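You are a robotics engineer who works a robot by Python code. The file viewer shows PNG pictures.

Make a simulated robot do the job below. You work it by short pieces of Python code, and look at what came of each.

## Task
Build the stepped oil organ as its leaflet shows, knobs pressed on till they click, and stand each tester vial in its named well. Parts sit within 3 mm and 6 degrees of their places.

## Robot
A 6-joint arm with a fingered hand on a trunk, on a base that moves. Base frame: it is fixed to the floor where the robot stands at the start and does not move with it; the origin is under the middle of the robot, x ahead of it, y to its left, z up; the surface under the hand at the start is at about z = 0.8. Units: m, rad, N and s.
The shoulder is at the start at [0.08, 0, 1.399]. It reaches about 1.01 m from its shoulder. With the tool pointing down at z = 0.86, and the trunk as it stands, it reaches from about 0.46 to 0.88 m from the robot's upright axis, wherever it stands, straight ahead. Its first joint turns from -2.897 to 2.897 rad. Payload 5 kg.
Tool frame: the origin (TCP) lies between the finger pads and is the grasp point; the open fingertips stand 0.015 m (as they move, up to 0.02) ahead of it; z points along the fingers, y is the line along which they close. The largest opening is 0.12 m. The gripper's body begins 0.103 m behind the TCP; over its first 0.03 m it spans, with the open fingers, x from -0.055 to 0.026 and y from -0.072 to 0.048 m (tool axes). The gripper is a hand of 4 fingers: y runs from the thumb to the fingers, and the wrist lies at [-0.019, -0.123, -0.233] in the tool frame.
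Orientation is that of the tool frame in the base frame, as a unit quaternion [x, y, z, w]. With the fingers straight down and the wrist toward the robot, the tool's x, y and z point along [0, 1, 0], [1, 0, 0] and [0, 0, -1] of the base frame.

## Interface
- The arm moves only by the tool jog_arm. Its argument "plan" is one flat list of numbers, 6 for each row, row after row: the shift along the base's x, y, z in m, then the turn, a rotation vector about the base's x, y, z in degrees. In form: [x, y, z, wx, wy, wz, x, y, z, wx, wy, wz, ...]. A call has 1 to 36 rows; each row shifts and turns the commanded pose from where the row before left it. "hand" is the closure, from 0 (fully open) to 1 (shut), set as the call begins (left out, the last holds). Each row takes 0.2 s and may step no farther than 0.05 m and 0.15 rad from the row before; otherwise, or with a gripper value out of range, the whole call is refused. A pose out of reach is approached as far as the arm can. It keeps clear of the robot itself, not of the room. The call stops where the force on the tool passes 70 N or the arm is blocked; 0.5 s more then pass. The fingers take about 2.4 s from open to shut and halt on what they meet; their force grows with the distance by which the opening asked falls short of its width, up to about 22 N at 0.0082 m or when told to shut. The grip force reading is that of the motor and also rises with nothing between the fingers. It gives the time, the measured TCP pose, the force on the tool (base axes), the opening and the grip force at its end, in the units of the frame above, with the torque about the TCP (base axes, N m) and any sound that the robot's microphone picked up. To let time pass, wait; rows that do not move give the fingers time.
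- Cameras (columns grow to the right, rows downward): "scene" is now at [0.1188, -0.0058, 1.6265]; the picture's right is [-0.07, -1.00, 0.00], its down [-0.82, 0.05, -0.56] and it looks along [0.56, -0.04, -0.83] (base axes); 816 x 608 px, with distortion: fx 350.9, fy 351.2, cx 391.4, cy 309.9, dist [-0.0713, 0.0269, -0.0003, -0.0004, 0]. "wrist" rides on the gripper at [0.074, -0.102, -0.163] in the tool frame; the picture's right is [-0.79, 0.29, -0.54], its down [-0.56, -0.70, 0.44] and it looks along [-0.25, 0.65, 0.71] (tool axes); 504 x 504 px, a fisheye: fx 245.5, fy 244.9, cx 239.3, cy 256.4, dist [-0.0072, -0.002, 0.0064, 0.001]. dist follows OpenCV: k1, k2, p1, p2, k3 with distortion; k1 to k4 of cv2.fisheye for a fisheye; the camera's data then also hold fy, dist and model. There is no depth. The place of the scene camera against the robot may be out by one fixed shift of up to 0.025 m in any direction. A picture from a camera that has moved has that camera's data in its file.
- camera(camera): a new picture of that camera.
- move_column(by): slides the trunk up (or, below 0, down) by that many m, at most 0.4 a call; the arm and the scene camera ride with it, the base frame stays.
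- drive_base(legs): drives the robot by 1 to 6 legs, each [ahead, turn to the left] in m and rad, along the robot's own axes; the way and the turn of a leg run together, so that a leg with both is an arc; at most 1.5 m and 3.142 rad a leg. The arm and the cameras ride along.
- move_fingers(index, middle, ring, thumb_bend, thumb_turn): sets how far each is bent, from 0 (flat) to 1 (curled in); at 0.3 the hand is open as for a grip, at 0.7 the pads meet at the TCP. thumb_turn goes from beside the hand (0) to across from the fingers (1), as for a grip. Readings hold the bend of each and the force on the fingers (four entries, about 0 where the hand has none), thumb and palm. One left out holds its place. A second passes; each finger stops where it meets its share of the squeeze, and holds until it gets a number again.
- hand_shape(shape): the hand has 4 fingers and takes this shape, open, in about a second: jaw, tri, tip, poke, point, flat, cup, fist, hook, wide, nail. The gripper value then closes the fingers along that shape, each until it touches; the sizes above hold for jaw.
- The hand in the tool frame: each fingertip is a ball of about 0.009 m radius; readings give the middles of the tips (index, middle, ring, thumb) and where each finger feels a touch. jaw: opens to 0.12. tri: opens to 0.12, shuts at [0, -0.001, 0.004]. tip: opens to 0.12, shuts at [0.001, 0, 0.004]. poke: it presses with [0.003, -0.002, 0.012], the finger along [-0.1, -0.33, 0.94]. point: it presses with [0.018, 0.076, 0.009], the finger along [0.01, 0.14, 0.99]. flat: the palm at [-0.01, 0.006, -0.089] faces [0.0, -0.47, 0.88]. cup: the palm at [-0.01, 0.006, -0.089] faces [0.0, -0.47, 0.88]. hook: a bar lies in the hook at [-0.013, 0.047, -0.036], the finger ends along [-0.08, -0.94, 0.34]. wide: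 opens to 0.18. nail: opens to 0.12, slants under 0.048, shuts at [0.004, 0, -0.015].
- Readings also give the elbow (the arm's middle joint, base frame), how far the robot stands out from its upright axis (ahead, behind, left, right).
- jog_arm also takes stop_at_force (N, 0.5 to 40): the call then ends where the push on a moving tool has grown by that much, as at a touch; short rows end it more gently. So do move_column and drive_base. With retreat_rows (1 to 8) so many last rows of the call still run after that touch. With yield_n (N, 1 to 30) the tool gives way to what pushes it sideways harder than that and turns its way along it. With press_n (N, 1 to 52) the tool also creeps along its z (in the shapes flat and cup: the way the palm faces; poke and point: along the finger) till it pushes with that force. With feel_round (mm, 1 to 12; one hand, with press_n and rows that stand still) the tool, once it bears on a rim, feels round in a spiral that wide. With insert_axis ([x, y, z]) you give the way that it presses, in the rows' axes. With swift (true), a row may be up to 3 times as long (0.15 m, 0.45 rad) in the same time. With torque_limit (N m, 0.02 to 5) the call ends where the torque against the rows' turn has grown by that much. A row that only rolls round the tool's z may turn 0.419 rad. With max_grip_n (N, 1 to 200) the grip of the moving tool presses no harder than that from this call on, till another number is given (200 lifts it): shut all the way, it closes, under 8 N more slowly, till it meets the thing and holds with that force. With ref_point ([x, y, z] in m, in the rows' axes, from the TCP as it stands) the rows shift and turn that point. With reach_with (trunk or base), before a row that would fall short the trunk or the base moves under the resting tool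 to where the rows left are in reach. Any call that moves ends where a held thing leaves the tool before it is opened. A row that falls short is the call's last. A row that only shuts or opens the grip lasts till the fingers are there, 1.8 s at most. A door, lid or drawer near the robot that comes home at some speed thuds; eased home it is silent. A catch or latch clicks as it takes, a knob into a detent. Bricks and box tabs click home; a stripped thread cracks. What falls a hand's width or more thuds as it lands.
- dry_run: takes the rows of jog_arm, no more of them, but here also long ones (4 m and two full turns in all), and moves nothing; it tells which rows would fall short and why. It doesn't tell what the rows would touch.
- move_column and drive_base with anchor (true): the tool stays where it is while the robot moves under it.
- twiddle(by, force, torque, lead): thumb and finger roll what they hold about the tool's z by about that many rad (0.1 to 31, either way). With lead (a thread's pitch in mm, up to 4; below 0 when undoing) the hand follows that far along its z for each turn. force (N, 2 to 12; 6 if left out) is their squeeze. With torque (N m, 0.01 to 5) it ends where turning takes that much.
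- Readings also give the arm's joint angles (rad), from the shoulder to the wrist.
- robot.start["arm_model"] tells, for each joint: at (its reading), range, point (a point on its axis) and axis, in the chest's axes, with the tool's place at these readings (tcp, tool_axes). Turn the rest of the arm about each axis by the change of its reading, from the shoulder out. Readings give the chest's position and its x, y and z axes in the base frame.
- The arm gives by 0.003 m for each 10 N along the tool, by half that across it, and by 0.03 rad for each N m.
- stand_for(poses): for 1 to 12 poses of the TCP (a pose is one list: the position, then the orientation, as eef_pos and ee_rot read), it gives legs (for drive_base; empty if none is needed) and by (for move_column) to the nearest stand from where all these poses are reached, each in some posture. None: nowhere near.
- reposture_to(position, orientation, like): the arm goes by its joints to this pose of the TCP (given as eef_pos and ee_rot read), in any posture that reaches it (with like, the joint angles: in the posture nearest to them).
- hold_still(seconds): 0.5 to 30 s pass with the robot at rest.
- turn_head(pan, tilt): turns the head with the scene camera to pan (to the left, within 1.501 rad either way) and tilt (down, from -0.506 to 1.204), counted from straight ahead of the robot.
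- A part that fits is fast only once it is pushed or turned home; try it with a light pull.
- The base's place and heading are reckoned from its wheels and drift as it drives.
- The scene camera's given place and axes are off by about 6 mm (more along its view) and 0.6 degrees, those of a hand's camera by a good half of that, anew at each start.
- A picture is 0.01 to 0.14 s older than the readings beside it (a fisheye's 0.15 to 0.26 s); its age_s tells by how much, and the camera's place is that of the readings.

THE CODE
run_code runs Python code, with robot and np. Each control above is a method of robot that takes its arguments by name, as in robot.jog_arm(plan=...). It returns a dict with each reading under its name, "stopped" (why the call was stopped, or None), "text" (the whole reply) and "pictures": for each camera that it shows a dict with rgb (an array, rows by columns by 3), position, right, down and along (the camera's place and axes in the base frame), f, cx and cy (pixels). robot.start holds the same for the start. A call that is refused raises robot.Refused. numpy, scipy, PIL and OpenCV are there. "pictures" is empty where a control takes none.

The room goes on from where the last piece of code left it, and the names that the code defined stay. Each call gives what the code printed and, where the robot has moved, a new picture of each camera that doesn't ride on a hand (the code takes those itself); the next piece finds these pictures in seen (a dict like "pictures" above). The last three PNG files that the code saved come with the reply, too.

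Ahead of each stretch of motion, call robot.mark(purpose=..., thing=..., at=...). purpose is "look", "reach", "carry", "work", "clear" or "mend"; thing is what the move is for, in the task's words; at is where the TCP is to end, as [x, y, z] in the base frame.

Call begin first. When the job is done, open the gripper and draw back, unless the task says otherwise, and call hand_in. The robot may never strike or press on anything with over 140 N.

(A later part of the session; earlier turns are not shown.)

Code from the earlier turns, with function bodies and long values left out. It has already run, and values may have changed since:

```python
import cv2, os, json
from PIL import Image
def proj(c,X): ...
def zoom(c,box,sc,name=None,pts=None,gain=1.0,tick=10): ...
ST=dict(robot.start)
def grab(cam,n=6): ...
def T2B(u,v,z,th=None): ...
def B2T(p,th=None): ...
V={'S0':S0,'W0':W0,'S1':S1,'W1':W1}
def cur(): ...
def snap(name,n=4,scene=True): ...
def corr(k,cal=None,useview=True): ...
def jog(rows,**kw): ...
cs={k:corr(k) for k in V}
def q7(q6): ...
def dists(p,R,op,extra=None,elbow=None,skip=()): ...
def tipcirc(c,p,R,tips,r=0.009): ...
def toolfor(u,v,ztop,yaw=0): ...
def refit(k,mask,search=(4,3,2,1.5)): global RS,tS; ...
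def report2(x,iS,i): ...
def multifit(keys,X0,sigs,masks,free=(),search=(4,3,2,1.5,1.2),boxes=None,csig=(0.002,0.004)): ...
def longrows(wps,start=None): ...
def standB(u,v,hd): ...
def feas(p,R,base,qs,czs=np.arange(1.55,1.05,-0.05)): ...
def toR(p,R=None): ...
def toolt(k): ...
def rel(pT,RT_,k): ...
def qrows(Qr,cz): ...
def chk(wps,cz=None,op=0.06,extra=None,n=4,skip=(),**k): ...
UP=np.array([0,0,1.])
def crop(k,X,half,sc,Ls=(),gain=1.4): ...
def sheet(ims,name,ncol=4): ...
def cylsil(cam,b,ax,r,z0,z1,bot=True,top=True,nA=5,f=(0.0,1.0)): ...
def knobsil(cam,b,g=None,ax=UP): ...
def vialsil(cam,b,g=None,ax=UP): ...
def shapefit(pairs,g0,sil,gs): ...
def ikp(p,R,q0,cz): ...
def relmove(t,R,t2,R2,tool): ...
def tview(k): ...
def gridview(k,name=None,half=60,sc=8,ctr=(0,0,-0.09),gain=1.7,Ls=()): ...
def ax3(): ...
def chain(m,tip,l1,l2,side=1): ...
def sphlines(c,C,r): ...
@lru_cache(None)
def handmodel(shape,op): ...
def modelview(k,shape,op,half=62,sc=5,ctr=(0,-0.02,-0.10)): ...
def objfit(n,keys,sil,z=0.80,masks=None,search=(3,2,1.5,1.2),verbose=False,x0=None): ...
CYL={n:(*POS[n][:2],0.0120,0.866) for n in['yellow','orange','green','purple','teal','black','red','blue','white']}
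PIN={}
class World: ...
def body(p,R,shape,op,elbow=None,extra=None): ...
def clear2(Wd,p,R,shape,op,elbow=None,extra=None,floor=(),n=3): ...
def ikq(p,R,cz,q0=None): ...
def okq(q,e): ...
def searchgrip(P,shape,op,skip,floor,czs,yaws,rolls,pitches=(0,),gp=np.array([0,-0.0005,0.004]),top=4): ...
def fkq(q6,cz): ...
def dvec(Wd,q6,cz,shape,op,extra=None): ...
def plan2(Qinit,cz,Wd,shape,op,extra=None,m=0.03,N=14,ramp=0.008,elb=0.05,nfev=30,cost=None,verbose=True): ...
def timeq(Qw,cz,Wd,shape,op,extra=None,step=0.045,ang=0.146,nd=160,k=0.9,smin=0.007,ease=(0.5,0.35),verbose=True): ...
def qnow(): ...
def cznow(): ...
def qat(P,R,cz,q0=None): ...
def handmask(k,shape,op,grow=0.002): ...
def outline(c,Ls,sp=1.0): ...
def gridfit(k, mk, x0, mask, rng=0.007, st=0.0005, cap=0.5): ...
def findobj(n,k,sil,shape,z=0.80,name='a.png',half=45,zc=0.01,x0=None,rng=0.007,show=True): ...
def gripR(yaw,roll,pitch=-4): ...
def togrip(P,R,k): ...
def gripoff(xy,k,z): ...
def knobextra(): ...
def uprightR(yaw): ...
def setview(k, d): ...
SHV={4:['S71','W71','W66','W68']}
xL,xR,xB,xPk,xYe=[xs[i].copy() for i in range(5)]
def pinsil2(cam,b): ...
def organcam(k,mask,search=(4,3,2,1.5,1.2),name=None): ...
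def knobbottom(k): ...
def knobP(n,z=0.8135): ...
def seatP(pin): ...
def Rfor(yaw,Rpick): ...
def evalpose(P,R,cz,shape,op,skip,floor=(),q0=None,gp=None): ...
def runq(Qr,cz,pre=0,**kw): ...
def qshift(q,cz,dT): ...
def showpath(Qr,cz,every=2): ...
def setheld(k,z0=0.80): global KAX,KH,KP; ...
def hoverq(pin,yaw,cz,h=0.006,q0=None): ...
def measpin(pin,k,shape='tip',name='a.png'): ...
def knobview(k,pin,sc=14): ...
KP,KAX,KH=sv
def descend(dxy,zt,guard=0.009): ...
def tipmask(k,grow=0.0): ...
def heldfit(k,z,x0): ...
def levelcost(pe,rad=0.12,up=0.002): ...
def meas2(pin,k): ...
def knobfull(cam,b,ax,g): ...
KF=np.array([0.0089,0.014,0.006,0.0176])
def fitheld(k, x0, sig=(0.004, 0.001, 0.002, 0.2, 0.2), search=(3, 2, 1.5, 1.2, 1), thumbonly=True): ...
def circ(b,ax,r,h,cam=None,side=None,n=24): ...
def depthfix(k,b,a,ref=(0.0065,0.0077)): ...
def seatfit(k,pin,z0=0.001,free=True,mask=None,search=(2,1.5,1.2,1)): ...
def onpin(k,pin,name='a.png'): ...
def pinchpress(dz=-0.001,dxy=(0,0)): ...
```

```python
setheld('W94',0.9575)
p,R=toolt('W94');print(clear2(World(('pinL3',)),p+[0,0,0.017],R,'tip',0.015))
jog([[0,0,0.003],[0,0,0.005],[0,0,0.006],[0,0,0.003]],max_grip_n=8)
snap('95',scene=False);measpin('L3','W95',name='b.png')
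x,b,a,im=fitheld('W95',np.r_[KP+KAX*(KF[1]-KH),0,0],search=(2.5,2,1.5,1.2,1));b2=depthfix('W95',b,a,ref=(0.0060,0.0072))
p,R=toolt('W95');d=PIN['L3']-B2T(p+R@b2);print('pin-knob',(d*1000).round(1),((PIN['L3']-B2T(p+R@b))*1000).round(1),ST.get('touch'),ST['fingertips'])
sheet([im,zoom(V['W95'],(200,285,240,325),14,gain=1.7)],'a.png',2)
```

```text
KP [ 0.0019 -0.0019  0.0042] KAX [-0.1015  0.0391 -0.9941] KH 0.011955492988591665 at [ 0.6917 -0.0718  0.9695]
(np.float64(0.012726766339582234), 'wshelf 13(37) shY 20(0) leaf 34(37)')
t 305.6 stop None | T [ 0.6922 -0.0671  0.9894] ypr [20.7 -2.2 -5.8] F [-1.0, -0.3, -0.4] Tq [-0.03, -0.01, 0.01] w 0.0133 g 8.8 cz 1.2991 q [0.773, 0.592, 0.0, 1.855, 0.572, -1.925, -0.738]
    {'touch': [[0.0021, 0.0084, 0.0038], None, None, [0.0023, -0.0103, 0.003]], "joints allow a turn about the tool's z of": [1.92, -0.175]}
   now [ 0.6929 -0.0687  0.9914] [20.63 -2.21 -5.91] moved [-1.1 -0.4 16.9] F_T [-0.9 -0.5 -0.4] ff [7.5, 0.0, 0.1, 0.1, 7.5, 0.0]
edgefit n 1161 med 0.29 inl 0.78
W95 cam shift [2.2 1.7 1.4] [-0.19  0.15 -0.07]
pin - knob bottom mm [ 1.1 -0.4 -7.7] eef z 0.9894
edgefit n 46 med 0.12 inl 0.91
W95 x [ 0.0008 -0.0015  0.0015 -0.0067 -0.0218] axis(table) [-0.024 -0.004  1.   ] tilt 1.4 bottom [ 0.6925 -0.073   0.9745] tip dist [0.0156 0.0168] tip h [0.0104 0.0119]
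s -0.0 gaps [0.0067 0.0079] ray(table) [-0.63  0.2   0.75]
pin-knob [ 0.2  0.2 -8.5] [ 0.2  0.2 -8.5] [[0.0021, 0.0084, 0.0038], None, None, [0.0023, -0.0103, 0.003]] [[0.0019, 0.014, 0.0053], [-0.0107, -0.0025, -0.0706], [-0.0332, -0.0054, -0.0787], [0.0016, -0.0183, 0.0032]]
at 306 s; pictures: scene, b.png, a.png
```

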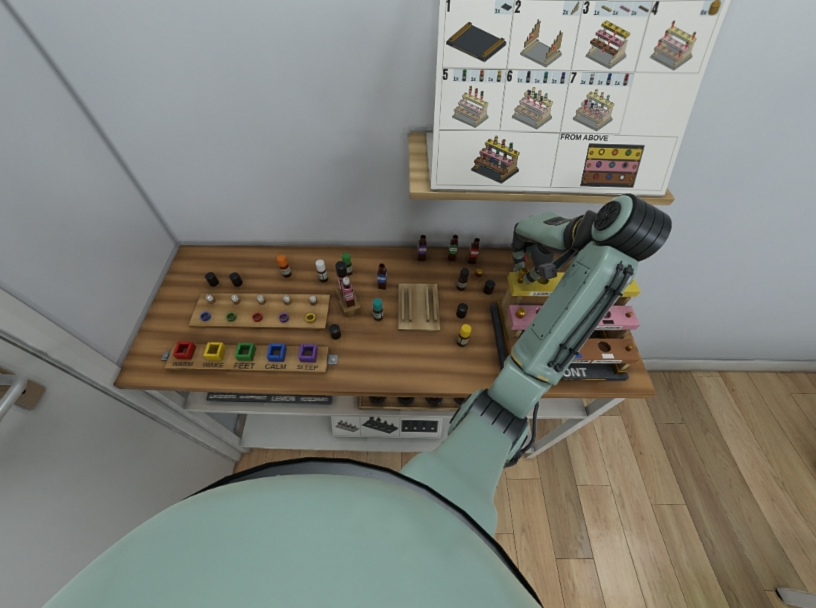

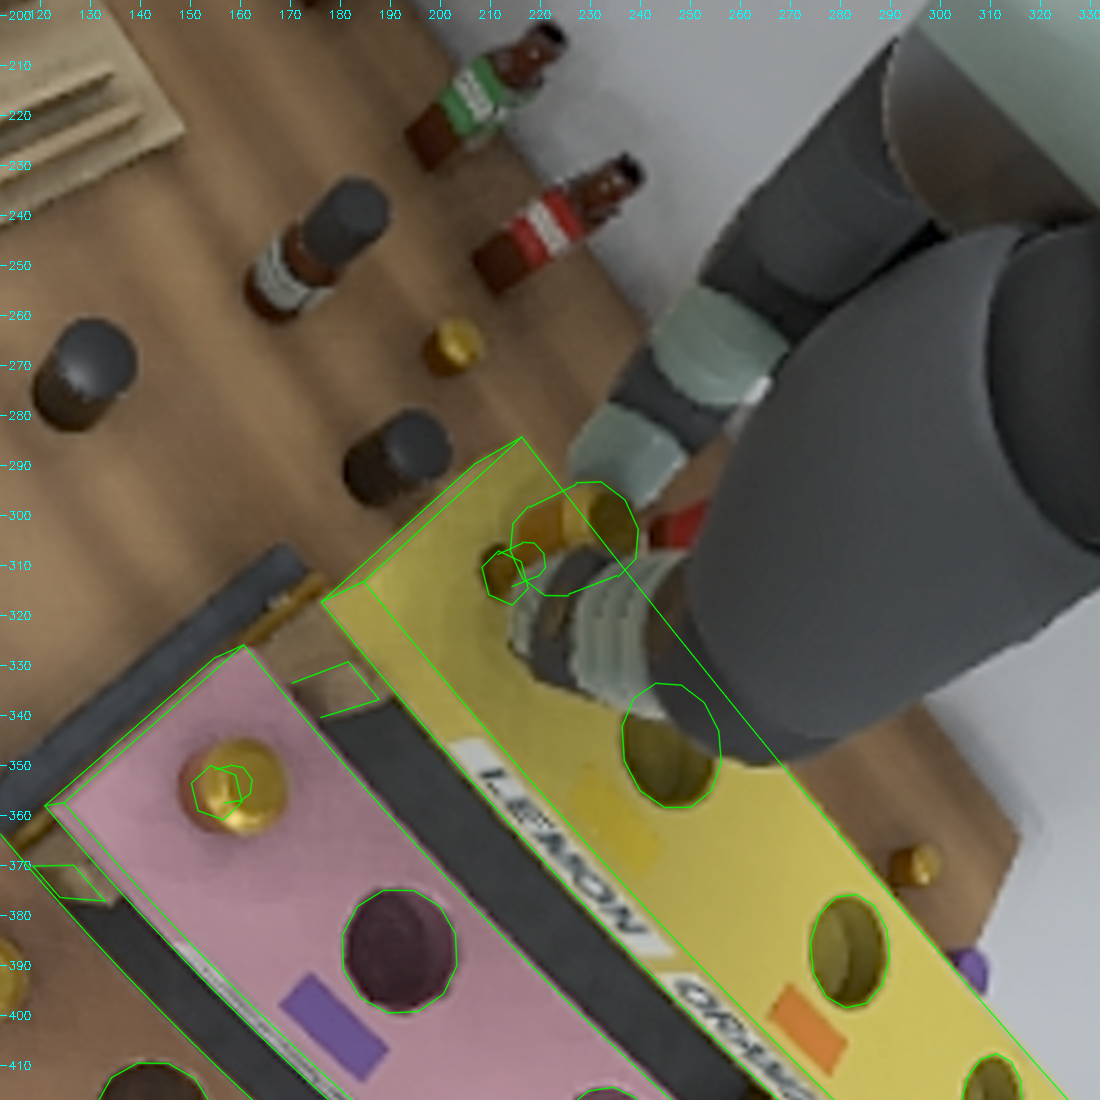

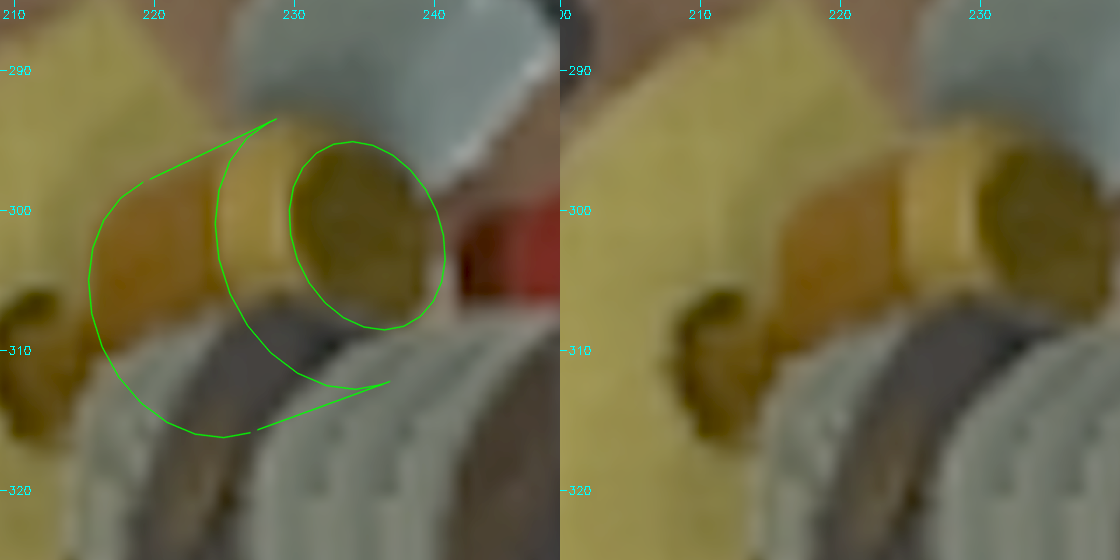

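```python
r=jog([[0,0,-0.003]]*2+[[0,0,-0.002]]*10,stop_at_force=6,max_grip_n=16)
snap('96',scene=False);d=onpin('W96','L3');print(ST['fingertips'])
```

```text
t 308.2 stop stopped in row 11: the force on the tool changed by as much as was asked; the commanded pose now lies on the row's line, as far along as the tool got | T [ 0.6927 -0.0684  0.9734] ypr [20.7 -2.2 -5.8] F [0.7, 0.1, 0.8] Tq [-0.03, 0.01, -0.01] w 0.0112 g 16.1 cz 1.299 q [0.773, 0.565, 0.0, 1.845, 0.564, -1.895, -0.759]
    {'touch': [[0.0015, 0.0075, 0.004], None, None, [0.0012, -0.0102, 0.003]], "joints allow a turn about the tool's z of": [1.92, -0.349], 'stopped in row 11': "the force on the tool changed by as much as was asked; the commanded pose now lies on the row's line, as far along as the tool got"}
   now [ 0.6929 -0.0687  0.9747] [20.56 -2.13 -5.81] moved [ -0.    0.  -16.8] F_T [0.7 0.2 0.8] ff [14.8, 0.1, 0.0, 0.0, 14.8, 0.0]
edgefit n 1152 med 0.29 inl 0.78
W96 cam shift [2.1 0.9 1. ] [ 0.    0.12 -0.11]
W96 L3 knob offset mm [-0.2  0.1  2.1]
offset table mm [-0.8  0.3  1.1] tool [ 0.4 -0.6 -1.1] eef z 0.9734
[[0.0013, 0.0122, 0.0048], [-0.0111, -0.003, -0.0692], [-0.0333, -0.0052, -0.0771], [0.0008, -0.0174, 0.0031]]
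at 308 s; pictures: scene, a.png
```

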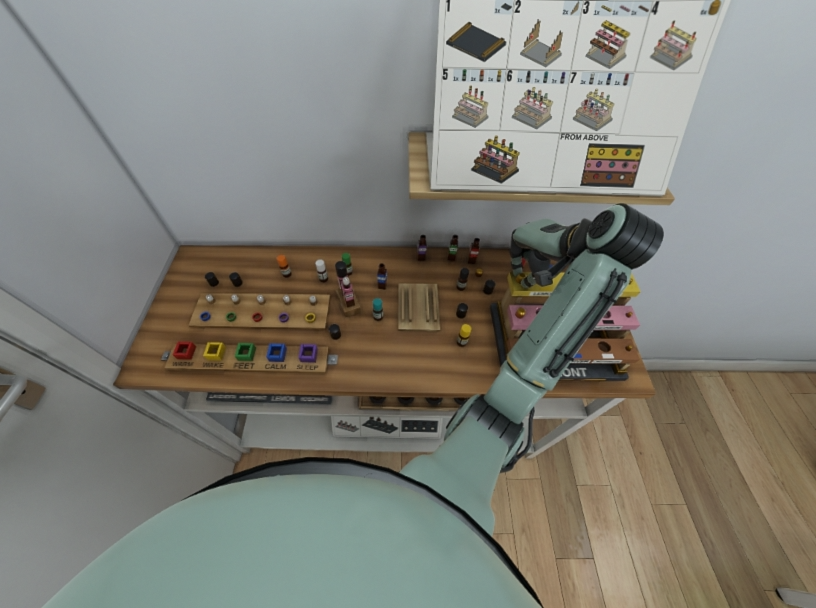

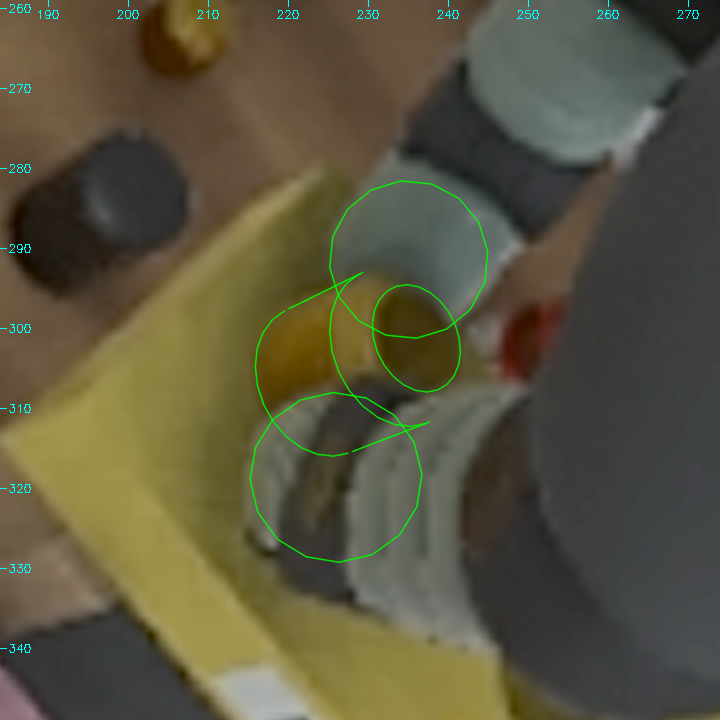

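```python
def msk(k):
    m=handmask(k,'tip',round(V[k]['st']['gripper_width'],3));m[285:322,205:245]=True
    for pin in ('L1','L2','L3'):
        u=proj(cs[k],T2B(*PIN[pin])).astype(int);mm=np.zeros((504,504),np.uint8);cv2.circle(mm,(int(u[0]),int(u[1])),14,1,-1);m|=mm>0
    return m
print(SHV)
SHV_=SHV;SHV={}
X0=[xL,xR,xB,xPk,xYe];sg=[(0.002,0.02)]*5
for keys in (['W85','W86','W87'],['W89','W90','W95']):
    x_,fn_=multifit(keys,X0,sg,{k:msk(k) for k in keys},free=tuple(keys),search=(2,1.5,1.2),csig=(0.0005,0.001))
    print((x_[:30].reshape(5,6)-np.array(X0))[:,:3].round(4)*1000)
Image.fromarray(zoom(V['W95'],(0,250,340,504),4,gain=1.3,tick=50)).save('a.png')
S=grab('scene',4);Image.fromarray(zoom(S,(480,230,670,400),6,gain=1.3)).save('b.png')
```

```text
{4: ['S71', 'W71', 'W66', 'W68']}
edgefit n 3612 med 0.21 inl 0.85
0 [ 0.634  -0.0725  0.822 ] [ 0.26  0.16 -0.08]
1 [ 0.6359 -0.3144  0.8178] [0.3  0.35 1.03]
2 [ 0.575  -0.1912  0.8779] [ 0.73 -1.47  0.22]
3 [ 0.6337 -0.1913  0.917 ] [ 0.11 -2.15  0.59]
4 [ 0.6926 -0.1918  0.9568] [-0.2  -0.6   0.28]
5 [-0.      0.     -0.0001] [-0.   -0.03 -0.02]
6 [-0.  0.  0.] [-0.    0.01  0.01]
7 [ 0.0001 -0.0001  0.    ] [0.01 0.01 0.01]
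[[ 0.5  0.2 -0. ]
 [ 0.5 -4.1 -2.9]
 [-0.5  0.4  1.2]
 [ 0.2 -0.3 -0.4]
 [ 0.1 -0.  -0.2]]
edgefit n 3465 med 0.25 inl 0.82
0 [ 0.6315 -0.0718  0.8209] [ 1.17  2.07 -0.2 ]
1 [ 0.6344 -0.3102  0.8198] [2.8  1.17 0.2 ]
2 [ 0.5754 -0.1916  0.8772] [ 0.34 -1.15  0.25]
3 [ 0.6338 -0.1913  0.9175] [ 0.23 -1.84  0.53]
4 [ 0.6924 -0.1918  0.9564] [-0.17 -3.4   0.23]
5 [-0.0001  0.      0.0003] [0.06 0.02 0.03]
6 [ 0.      0.     -0.0002] [-0.01 -0.01 -0.01]
7 [ 0.      0.     -0.0002] [-0.01 -0.   -0.01]
[[-2.   1.  -1.2]
 [-1.1  0.  -0.9]
 [-0.1  0.   0.5]
 [ 0.3 -0.3  0. ]
 [-0.2 -0.  -0.6]]
at 308 s; pictures: a.png, b.png
```

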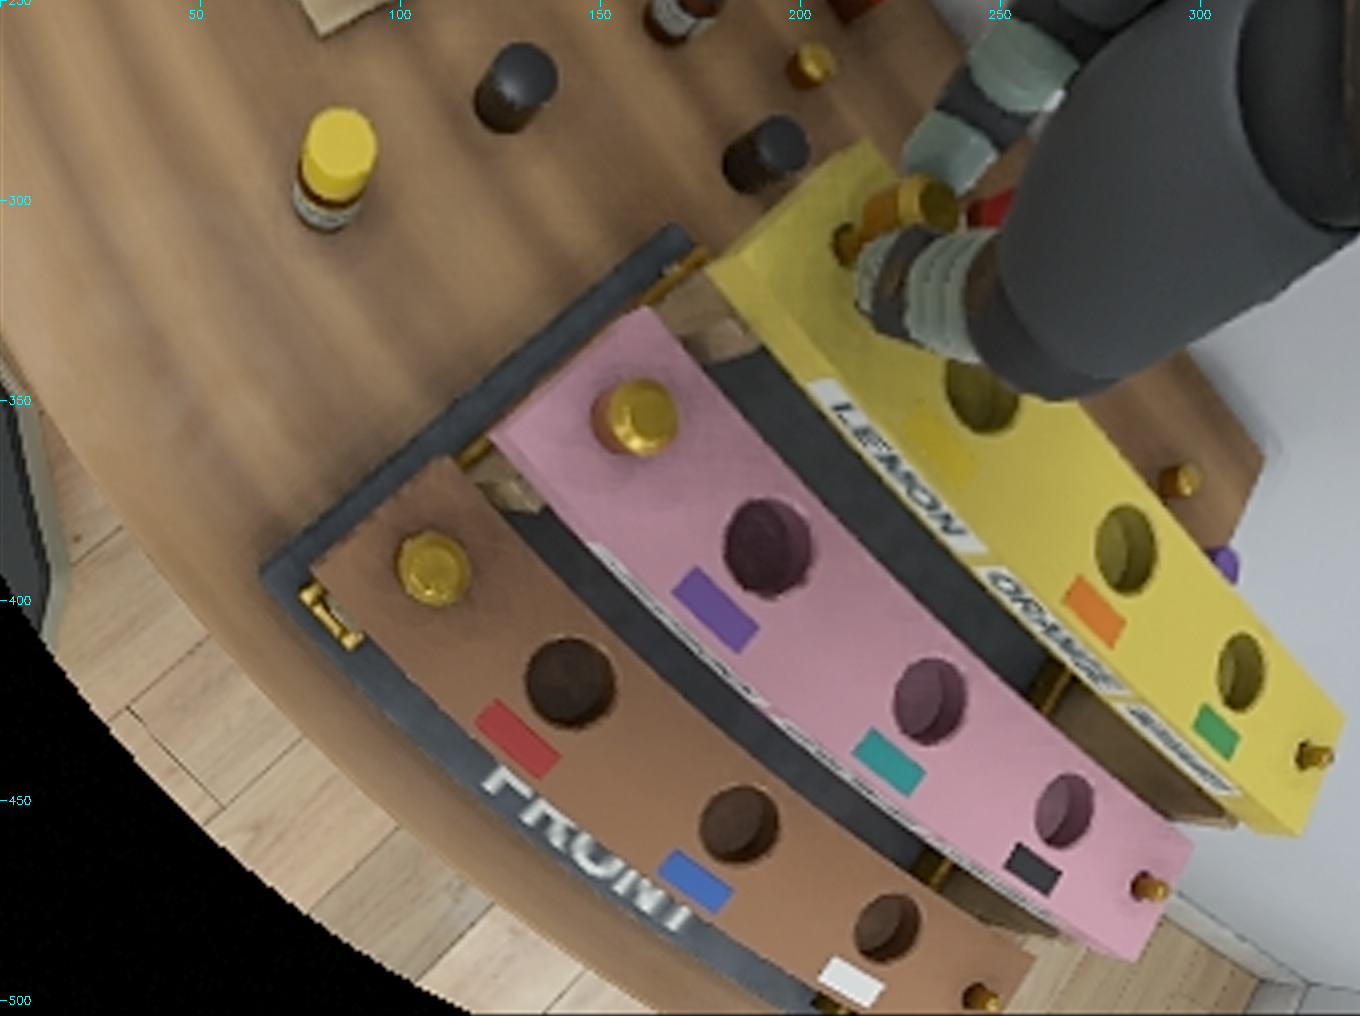

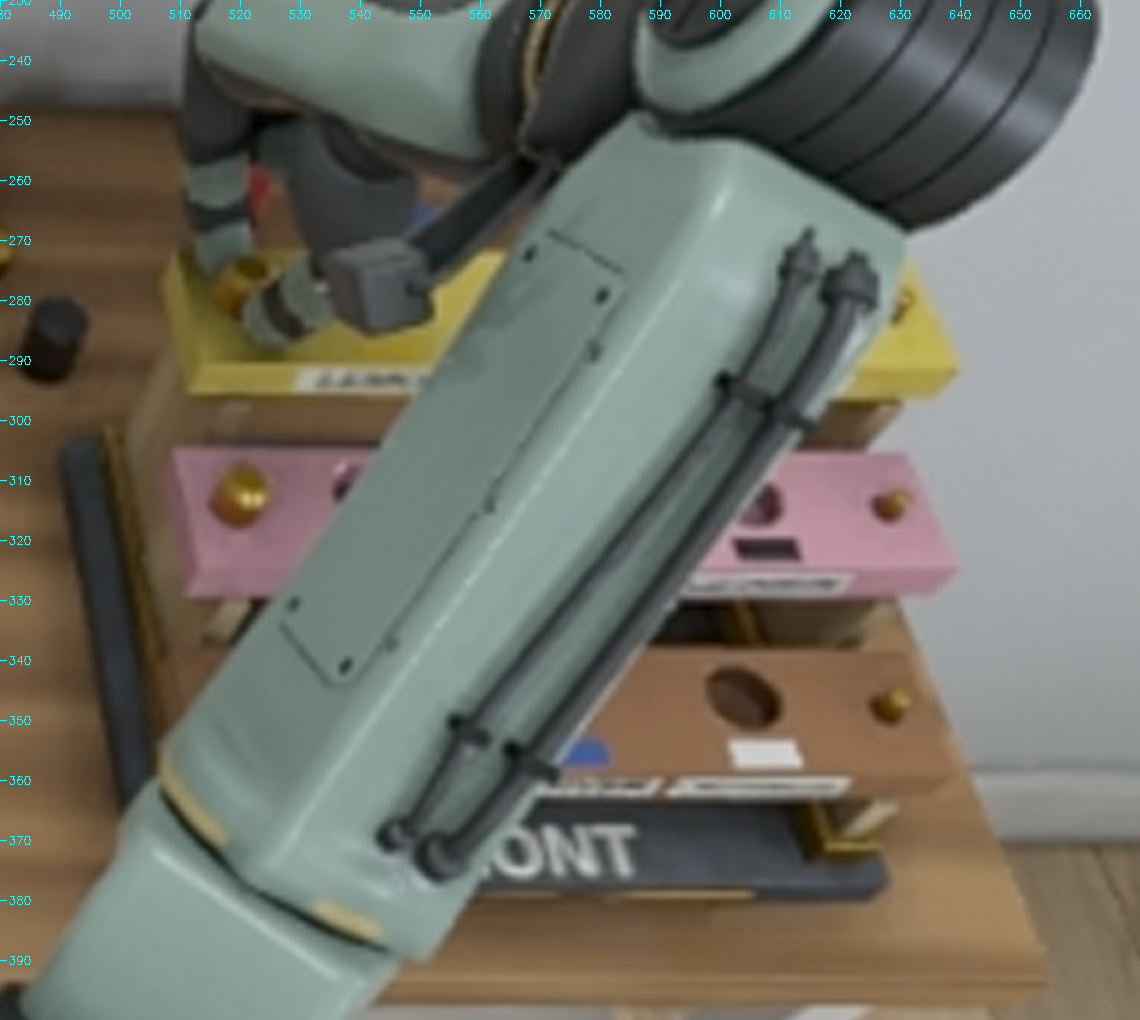

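```python
r=jog([[0,0,0]]*8,press_n=22,insert_axis=[0,0,-1],max_grip_n=20)
print(r['text'][-400:])
snap('97',scene=False);d=onpin('W97','L3');print(ST['fingertips'])
```

```text
t 310.0 stop None | T [ 0.6933 -0.0678  0.9736] ypr [20.2 -2.8 -6.2] F [0.0, -0.5, 21.7] Tq [0.11, 0.0, -0.12] w 0.0123 g 20.0 cz 1.3008 q [0.773, 0.559, 0.0, 1.843, 0.565, -1.878, -0.761]
    {'mean force': [0.06, -0.71, 18.26], 'touch': [[0.0086, 0.009, 0.0079], None, None, [-0.0003, -0.0132, 0.0061]], "joints allow a turn about the tool's z of": [2.094, -0.349]}
   now [ 0.693  -0.0677  0.9737] [20.29 -2.61 -6.18] moved [ 0.1  1.  -0.9] F_T [ 0.2 -0.7 18.3] ff [33.5, 0.0, 0.1, 0.0, 28.2, 0.1]
.878, -0.761]
elbow: [0.3745, -0.0124, 0.9763]
joints allow a turn about the tool's z of: [2.094, -0.349]
trunk travel left (down, up): [-0.579, 0.261]
robot x, y, heading: [0.1314, 0.1825, -0.106]
stands out: [0.62, 0.296, 0.338, 0.409]
chest position: [0.1312, 0.1865, 1.3008]
chest axes: [[0.9953, -0.0968, 0.0016], [0.0968, 0.9953, -0.0007], [-0.0015, 0.0009, 1.0]]
head pan, tilt: [-0.065, 0.97]
edgefit n 1161 med 0.3 inl 0.77
W97 cam shift [2.5 2.5 1.6] [-0.12  0.46  0.01]
W97 L3 knob offset mm [-0.1 -0.2  1.2]
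offset table mm [-1.3  0.4  2. ] tool [ 0.6 -1.  -2.1] eef z 0.9736
[[0.0085, 0.0113, 0.0045], [-0.0107, -0.0033, -0.0702], [-0.0333, -0.0052, -0.0771], [-0.0029, -0.0168, 0.0031]]
at 310 s; pictures: scene, a.png
```

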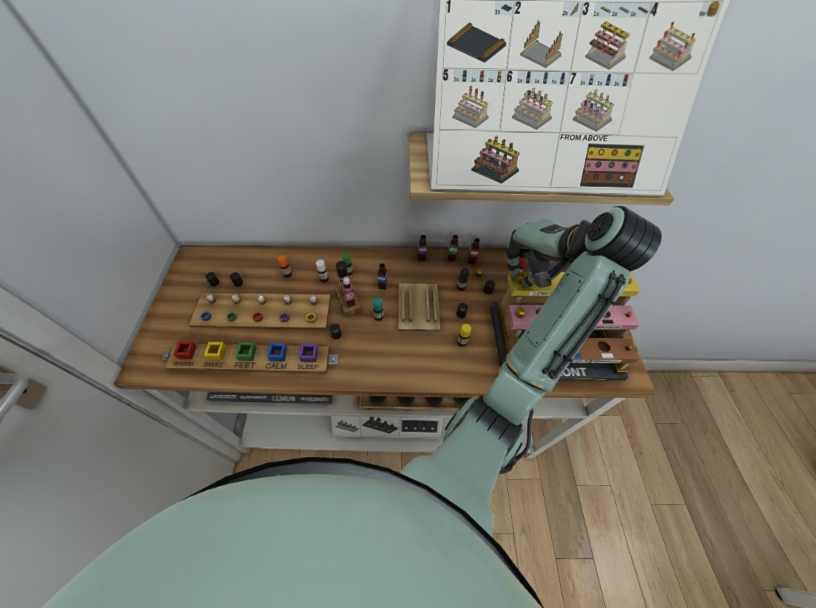

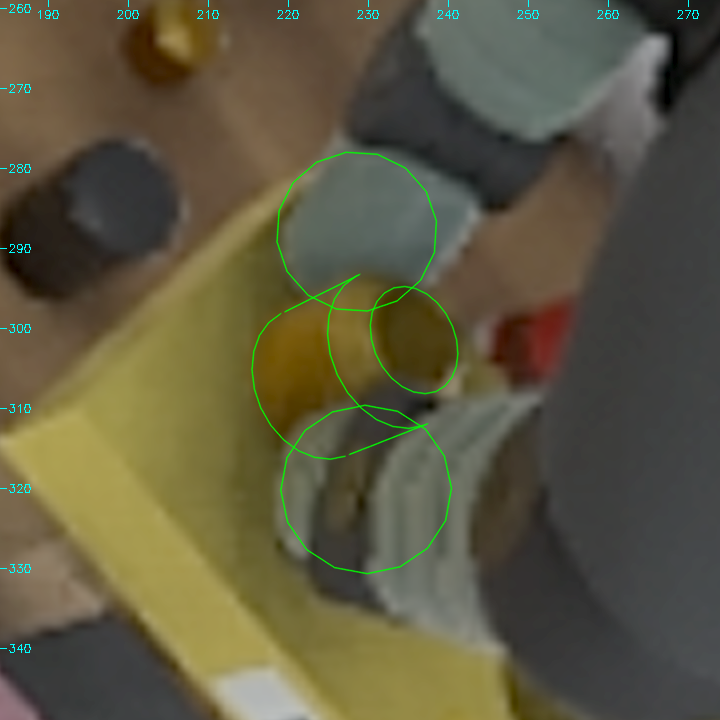

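```python
robot.mark(purpose='mend',thing='brass knob',at=[round(float(t),3) for t in np.array(ST['eef_pos'])+[0,0,0.018]])
r=jog([[0,0,0.003],[0,0,0.003]],max_grip_n=4)
print(r.get('touch'),r['fingertips'][::3])
if r['ft_force'][2]<6:
    zt=0.9925;dz=zt-(r['eef_pos'][2]+cur()[0][2])/2
    r=jog([[0,0,0],[0,0,dz*0.5],[0,0,dz*0.5]],hand=0.77)
    snap('98',scene=False);d=onpin('W98','L3')
```

```text
t 310.9 stop None | T [ 0.6932 -0.0673  0.9736] ypr [20.4 -2.3 -6.1] F [-0.9, 1.3, 9.2] Tq [0.01, 0.08, 0.03] w 0.0135 g 5.2 cz 1.2999 q [0.771, 0.56, 0.0, 1.845, 0.56, -1.885, -0.761]
    {'touch': [[0.0019, 0.0091, 0.0072], None, None, [-0.0006, -0.0153, 0.0084]], "joints allow a turn about the tool's z of": [1.92, -0.349]}
   now [ 0.6939 -0.0671  0.9739] [20.46 -2.33 -6.17] moved [0.9 0.6 0.2] F_T [-1.1  1.1  9.2] ff [10.6, 0.1, 0.0, 0.0, 15.8, 0.1]
[[0.0019, 0.0091, 0.0072], None, None, [-0.0006, -0.0153, 0.0084]] [[0.0028, 0.0134, 0.0046], [-0.0037, -0.018, 0.0027]]
at 311 s; pictures: scene
```

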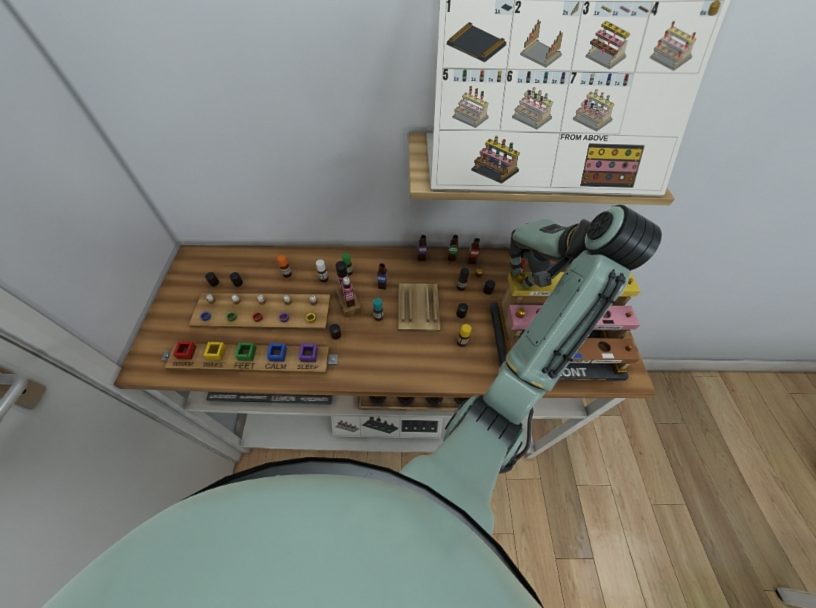

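```python
r=jog([[0,0,0.0045]])
if r['ft_force'][2]<4:
    dz=0.9928-0.9742
    r=jog([[0,0,0.001],[0,0,0.003],[0,0,0.008],[0,0,dz-0.012]],hand=0.78)
    snap('98',scene=False);d=onpin('W98','L3')
```

```text
t 311.6 stop None | T [ 0.6933 -0.067   0.974 ] ypr [20.5 -2.  -5.5] F [1.2, 0.0, 2.5] Tq [-0.01, 0.06, -0.01] w 0.0137 g 4.2 cz 1.3006 q [0.771, 0.565, 0.0, 1.84, 0.562, -1.895, -0.754]
    {'touch': [[0.0006, 0.0076, 0.0039], None, None, [-0.0006, -0.0143, 0.0058]], "joints allow a turn about the tool's z of": [1.92, -0.349]}
   now [ 0.6926 -0.066   0.9754] [20.44 -2.04 -5.59] moved [-1.3  1.1  1.5] F_T [1.2 0.2 2.5] ff [5.4, 0.0, 0.0, 0.1, 7.1, 0.1]
t 312.9 stop None | T [ 0.6927 -0.0674  0.9909] ypr [20.5 -2.  -5.5] F [-0.1, 0.0, 0.4] Tq [0.03, 0.05, 0.02] w 0.028 g 0.1 cz 1.3007 q [0.773, 0.597, 0.0, 1.85, 0.572, -1.929, -0.733]
    {"joints allow a turn about the tool's z of": [1.92, -0.175]}
   now [ 0.6932 -0.0687  0.9916] [20.48 -1.98 -5.65] moved [ 0.6 -2.7 16.2] F_T [-0.1 -0.   0.4] ff [0.1, 0.1, 0.0, 0.0, 0.0, 0.0]
edgefit n 1122 med 0.29 inl 0.78
W98 cam shift [2.7 1.8 0.8] [-0.16  0.3  -0.09]
W98 L3 knob offset mm [-0.  -0.6  0.8]
offset table mm [ -0.8  -0.1 -16.2] tool [ 1.8 -1.4 16.1] eef z 0.9909
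at 313 s; pictures: scene, a.png
```

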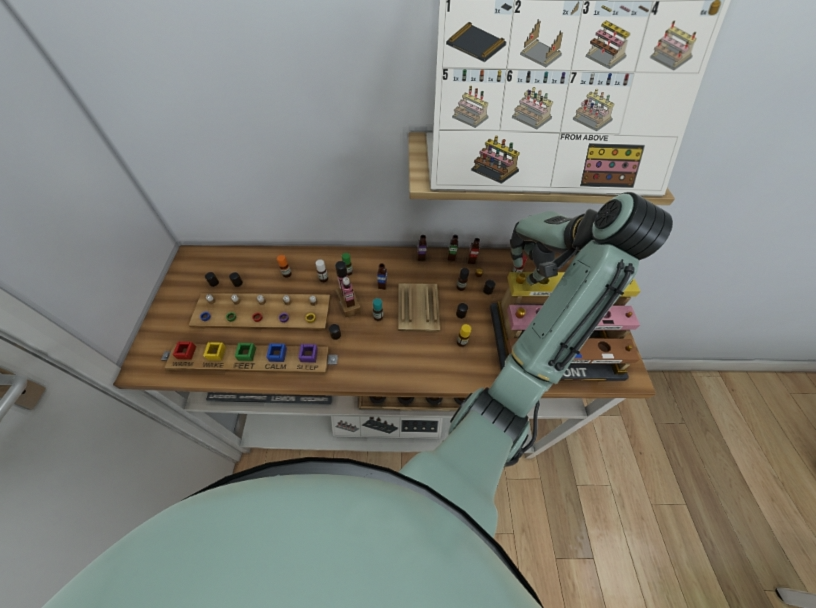

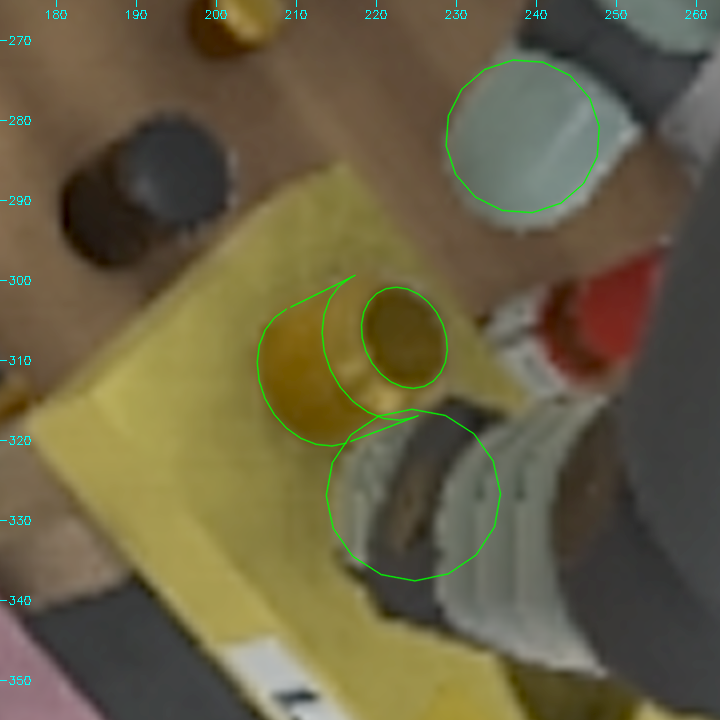

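```python
r=jog([[-0.0003,-0.001,0.0005],[0,0,0],[0,0,0],[0,0,0]],hand=1.0,max_grip_n=10)
print(r['fingertips'],r.get('touch'))
def overknob(k,pin,name='a.png'):
    cs[k]=corr(k);m=handmask(k,'tip',0.002);m[285:322,205:245]=True;organcam(k,m)
    p,R=toolt(k);ft=np.array(V[k]['st']['fingertips']);mid=p+R@((ft[0]+ft[3])/2);top=PIN[pin]+[0,0,-0.009+0.0185]
    d=top-B2T(mid);print('knob top - tips mid (mm)',(d*1000).round(1))
    Image.fromarray(crop(k,T2B(*top),45,8,knobfull(cs[k]['position'],T2B(*(PIN[pin]-[0,0,0.008])),UP,KF)+tipcirc(cs[k],p,R,ft[::3]),gain=1.5)).save(name);return d
snap('99',scene=False);d=overknob('W99','L3')
```

```text
t 314.2 stop None | T [ 0.6937 -0.0684  0.9919] ypr [20.5 -2.  -5.4] F [0.3, -0.5, -1.0] Tq [-0.01, 0.03, -0.04] w 0.0015 g 0.0 cz 1.3007 q [0.775, 0.597, 0.0, 1.85, 0.572, -1.93, -0.733]
    {'mean force': [-0.31, 0.06, -0.02], "joints allow a turn about the tool's z of": [1.92, -0.175]}
   now [ 0.693  -0.0688  0.9934] [20.53 -1.96 -5.59] moved [-0.2 -0.1  1.8] F_T [-0.3  0.  -0. ] ff [0.1, 0.0, 0.1, 0.1, 0.0, 0.0]
[[0.0031, 0.0074, 0.0061], [-0.0111, -0.0041, -0.0554], [-0.0325, -0.0078, -0.065], [0.0001, -0.013, 0.0024]] None
edgefit n 1141 med 0.29 inl 0.78
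W99 cam shift [3.2 2.5 2.1] [-0.19  0.31 -0.03]
knob top - tips mid (mm) [  2.3   1.1 -11.7]
at 314 s; pictures: scene, a.png
```

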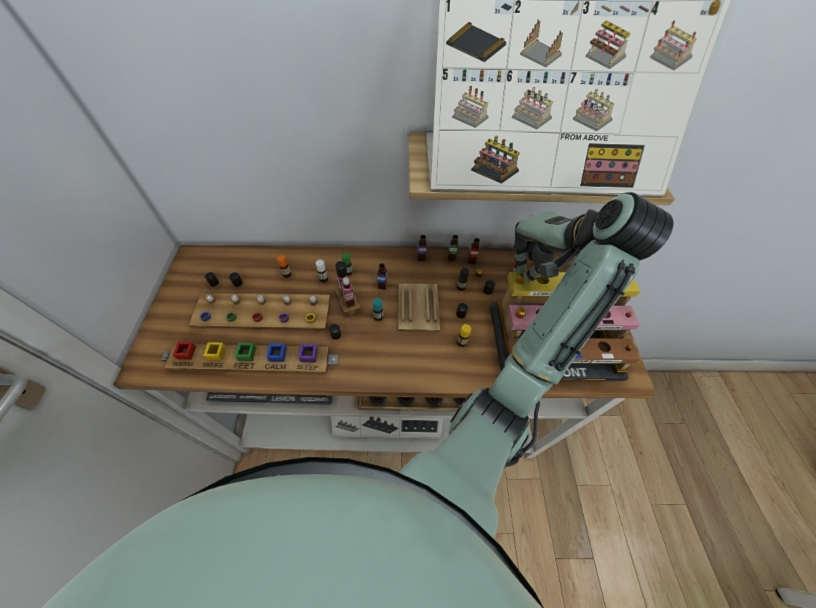

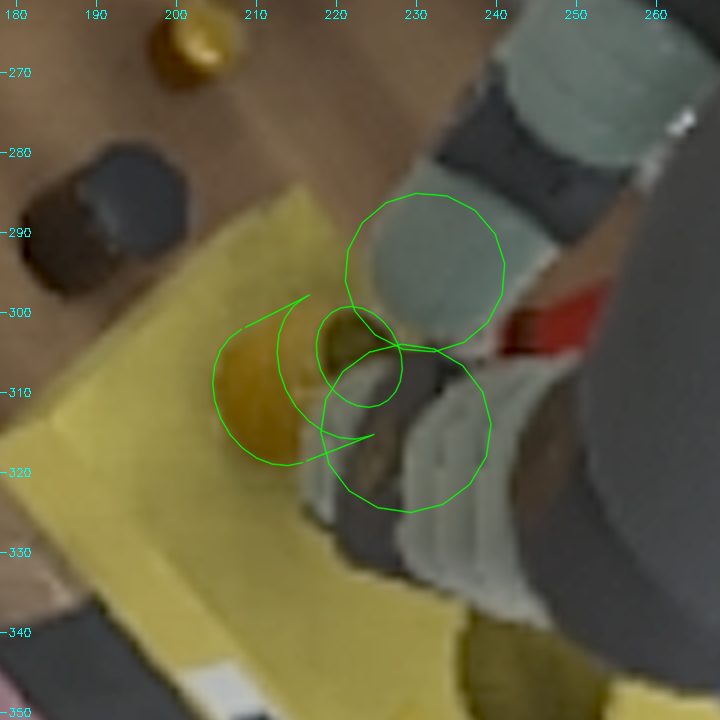

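```python
robot.mark(purpose='work',thing='brass knob',at=[round(float(t),3) for t in np.array(ST['eef_pos'])+[-0.005,-0.001,-0.003]])
r=jog([[-0.0015,-0.0006,0.002],[-0.0035,-0.0013,0.0]]+[[0,0,-0.002]]*8,stop_at_force=11)
print(r['fingertips'],r.get('touch'))
snap('100',scene=False);d=overknob('W100','L3')
```

```text
t 316.3 stop stopped in row 8: the force on the tool changed by as much as was asked; the commanded pose now lies on the row's line, as far along as the tool got | T [ 0.6874 -0.0701  0.99  ] ypr [20.5 -2.4 -5.8] F [-0.5, 0.0, 0.0] Tq [0.01, -0.01, 0.01] w 0.0 g 5.0 cz 1.3006 q [0.785, 0.586, 0.0, 1.862, 0.583, -1.929, -0.737]
    {"joints allow a turn about the tool's z of": [1.92, -0.175], 'heard': 'snap', 'stopped in row 8': "the force on the tool changed by as much as was asked; the commanded pose now lies on the row's line, as far along as the tool got"}
   now [ 0.6871 -0.0711  0.9911] [20.42 -2.39 -5.61] moved [-5.9 -2.3 -2.3] F_T [-0.5 -0.1  0. ] ff [0.1, 0.0, 0.0, 0.0, 0.1, 0.0]
[[0.003, 0.0044, 0.0048], [-0.0108, -0.0014, -0.069], [-0.0332, -0.005, -0.0784], [-0.0012, -0.0078, 0.0028]] None
edgefit n 1218 med 0.26 inl 0.79
W100 cam shift [1.9 1.6 2.2] [ 0.    0.45 -0.03]
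knob top - tips mid (mm) [  5.2   3.1 -10.5]
at 316 s; pictures: scene, a.png
```

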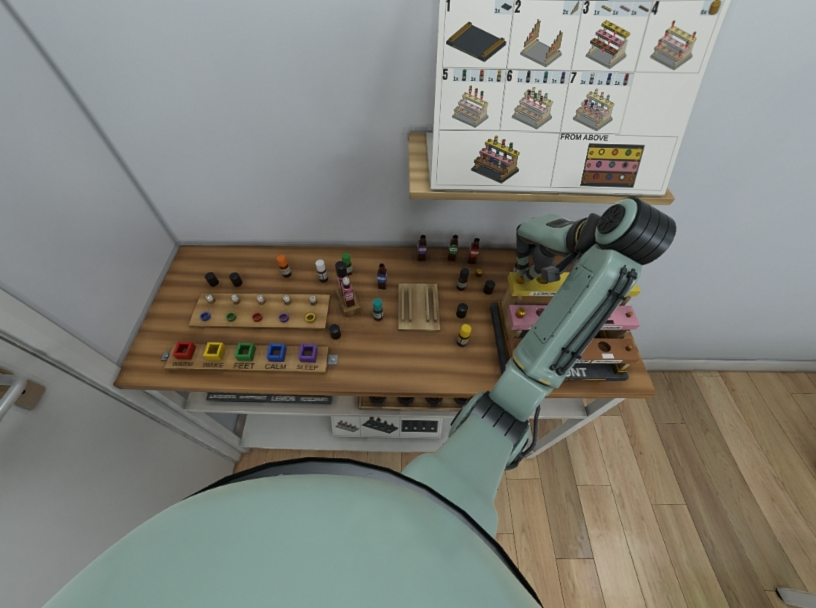

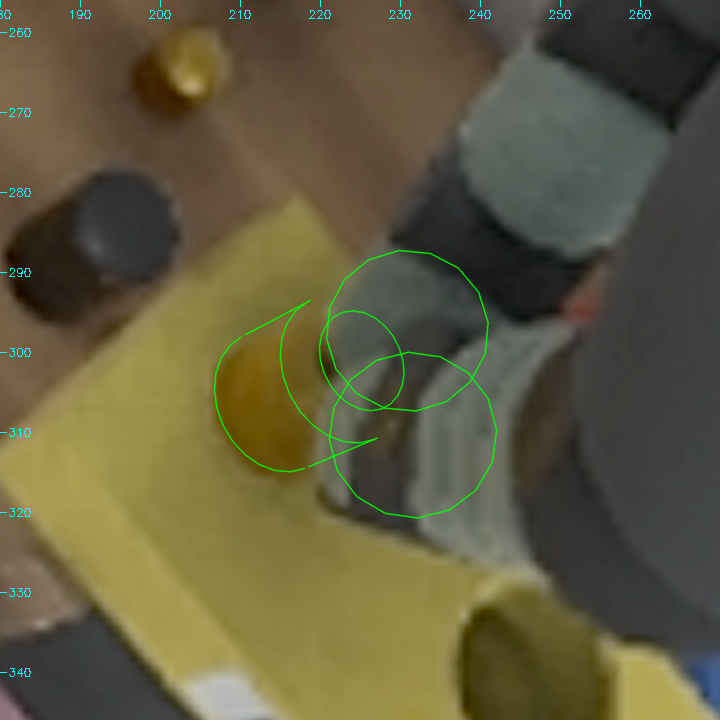

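```python
CYL['pinL3']=(PIN['L3'][0],PIN['L3'][1],0.009,0.957+0.018)
for n_ in ('L1','L2'): CYL['pin'+n_]=(PIN[n_][0],PIN[n_][1],0.009,PIN[n_][2]+0.009)
PT=np.array([0.0025,0.0035,0.0048])
def pressP(pin,h=0.0): return T2B(*(PIN[pin]+[0,0,0.009+0.0105+h]))
cz=cznow()
for pin in ('L2','L1'):
    for yaw in (20,0,-20,-40,-60):
        for roll,pitch in ((-5,-2),(-5,8),(-5,15),(5,8)):
            a=evalpose(pressP(pin),gripR(yaw,roll,pitch),cz,'tip',0.0,('pin'+pin,),q0=q7(qnow()),gp=PT)
            print(pin,yaw,roll,pitch,a and (a[1],a[2][[3,5]].round(2)))
```

```text
L2 20 -5 -2 ('shY 7(2) pinL3 8(13) chL3 14(1)', array([ 1.97, -1.94]))
L2 20 -5 8 None
L2 20 -5 15 None
L2 20 5 8 None
L2 0 -5 -2 ('shY 5(2) pinL3 13(13) chL3 13(1)', array([ 2.09, -1.86]))
L2 0 -5 8 None
L2 0 -5 15 None
L2 0 5 8 None
L2 -20 -5 -2 ('shY 5(2) pinL3 13(4) chL3 13(1)', array([ 2.17, -1.82]))
L2 -20 -5 8 None
L2 -20 -5 15 None
L2 -20 5 8 None
L2 -40 -5 -2 ('shY 8(2) chL3 15(1) pinL3 17(4)', array([ 2.17, -1.84]))
L2 -40 -5 8 None
L2 -40 -5 15 None
L2 -40 5 8 None
L2 -60 -5 -2 ('shY 12(2) chL3 18(1) shP 19(0)', array([ 2.12, -1.9 ]))
L2 -60 -5 8 None
L2 -60 -5 15 None
L2 -60 5 8 None
L1 20 -5 -2 ('shP 6(2) pinL2 8(13) chL2 13(1)', array([ 2.05, -1.94]))
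L1 20 -5 8 None
L1 20 -5 15 None
L1 20 5 8 None
L1 0 -5 -2 ('shP 4(2) pinL2 12(13) chL2 12(1)', array([ 2.18, -1.83]))
L1 0 -5 8 None
L1 0 -5 15 None
L1 0 5 8 None
L1 -20 -5 -2 ('shP 4(2) pinL2 13(4) chL2 13(1)', array([ 2.26, -1.76]))
L1 -20 -5 8 ('shP 1(2) pinL2 5(4) chL2 10(1)', array([ 2.16, -1.95]))
L1 -20 -5 15 None
L1 -20 5 8 None
L1 -40 -5 -2 ('shP 7(2) chL2 15(1) pinL2 17(4)', array([ 2.28, -1.76]))
L1 -40 -5 8 None
L1 -40 -5 15 None
L1 -40 5 8 ('shP 6(2) chL2 13(1) shB 18(0)', array([ 2.18, -1.94]))
L1 -60 -5 -2 ('shP 12(2) chL2 18(1) shB 19(0)', array([ 2.23, -1.84]))
L1 -60 -5 8 None
L1 -60 -5 15 None
L1 -60 5 8 None
at 316 s; pictures: none, as the robot has not moved
```

```python
PT2=np.array([0.001,-0.0012,0.0038])
for pin in ('L2','L1'):
    for yaw in (20,0,-20,-45):
        for roll,pitch in ((-5,-9),(-5,-13),(0,-9)):
            a=evalpose(pressP(pin),gripR(yaw,roll,pitch),cz,'tip',0.0,('pin'+pin,),q0=q7(qnow()),gp=PT2)
            print(pin,yaw,roll,pitch,a and (a[1],a[2][[3,5]].round(2)))
print('k4');out=searchgrip(knobP('k4'),'tip',0.032,('k4',),('table',),(1.35,1.30,1.25),range(-130,-20,10),(-20,-10,0,10),(-2,-10,-18),top=8)
```

```text
L2 20 -5 -9 ('shY 6(2) pinL3 10(13) chL3 12(0)', array([ 1.98, -1.85]))
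L2 20 -5 -13 ('shY 8(2) chL3 12(0) pinL3 14(13)', array([ 1.99, -1.79]))
L2 20 0 -9 ('shY 6(2) pinL3 9(13) chL3 12(0)', array([ 1.92, -1.88]))
L2 0 -5 -9 ('shY 3(2) chL3 11(0) pinL3 14(13)', array([ 2.13, -1.74]))
L2 0 -5 -13 ('shY 6(2) chL3 11(0) pinL3 17(13)', array([ 2.15, -1.67]))
L2 0 0 -9 ('shY 4(2) chL3 11(0) pinL3 14(13)', array([ 2.08, -1.77]))
L2 -20 -5 -9 ('shY 3(2) chL3 12(1) pinL3 14(4)', array([ 2.21, -1.68]))
L2 -20 -5 -13 ('shY 5(2) chL3 12(0) pinL3 16(3)', array([ 2.24, -1.59]))
L2 -20 0 -9 ('shY 4(2) chL3 12(0) pinL3 15(3)', array([ 2.19, -1.69]))
L2 -45 -5 -9 ('shY 7(2) chL3 14(0) pinL3 18(4)', array([ 2.21, -1.71]))
L2 -45 -5 -13 ('shY 8(2) chL3 14(0) shP 18(27)', array([ 2.24, -1.62]))
L2 -45 0 -9 ('shY 8(2) chL3 14(0) shP 19(27)', array([ 2.23, -1.69]))
L1 20 -5 -9 ('shP 5(2) pinL2 10(13) chL2 11(0)', array([ 2.05, -1.85]))
L1 20 -5 -13 ('shP 7(2) chL2 11(0) pinL2 14(13)', array([ 2.05, -1.8 ]))
L1 20 0 -9 ('shP 5(2) pinL2 9(13) chL2 11(0)', array([ 1.99, -1.89]))
L1 0 -5 -9 ('shP 3(2) chL2 11(0) pinL2 13(13)', array([ 2.2, -1.7]))
L1 0 -5 -13 ('shP 5(2) chL2 11(0) pinL2 17(13)', array([ 2.21, -1.63]))
L1 0 0 -9 ('shP 3(2) chL2 11(0) pinL2 14(13)', array([ 2.15, -1.74]))
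L1 -20 -5 -9 ('shP 3(2) chL2 11(1) pinL2 13(4)', array([ 2.29, -1.61]))
L1 -20 -5 -13 ('shP 5(2) chL2 12(0) pinL2 16(3)', array([ 2.31, -1.51]))
L1 -20 0 -9 ('shP 4(2) chL2 11(0) pinL2 15(4)', array([ 2.27, -1.63]))
L1 -45 -5 -9 ('shP 6(2) chL2 14(0) pinL2 18(4)', array([ 2.31, -1.61]))
L1 -45 -5 -13 ('shP 8(2) chL2 14(0) shB 18(27)', array([ 2.33, -1.52]))
L1 -45 0 -9 ('shP 7(2) chL2 14(0) shB 19(27)', array([ 2.32, -1.6 ]))
k4
   yaw -80 roll 0 pitch -2 [(1.35, 12), (1.3, 12), (1.25, 12)] black 12(31) c3 16(22) wshelf 25(50)
   yaw -90 roll 0 pitch -10 [(1.35, 12), (1.3, 12), (1.25, 12)] wall 12(51) c3 15(22) black 17(18)
   yaw -90 roll 0 pitch -2 [(1.35, 12), (1.3, 12), (1.25, 12)] wall 12(51) c3 12(22) wshelf 19(57)
   yaw -70 roll -10 pitch -2 [(1.35, 11), (1.3, 11), (1.25, 11)] bRed 11(35) black 12(31) wshelf 22(57)
   yaw -80 roll 0 pitch -10 [(1.35, 10), (1.3, 10), (1.25, 10)] black 10(32) c3 17(22) bRed 22(7)
   yaw -80 roll 0 pitch -18 [(1.35, 9), (1.3, 9), (1.25, 9)] black 9(32) bRed 17(7) c3 19(22)
   yaw -80 roll -10 pitch -10 [(1.35, 8), (1.3, 8), (1.25, 8)] wall 8(51) bRed 11(8) bGreen 16(33)
   yaw -90 roll 0 pitch -18 [(1.35, 8), (1.3, 8), (1.25, 8)] black 8(18) wall 12(51) c3 18(22)
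at 316 s; pictures: none, as the robot has not moved
```

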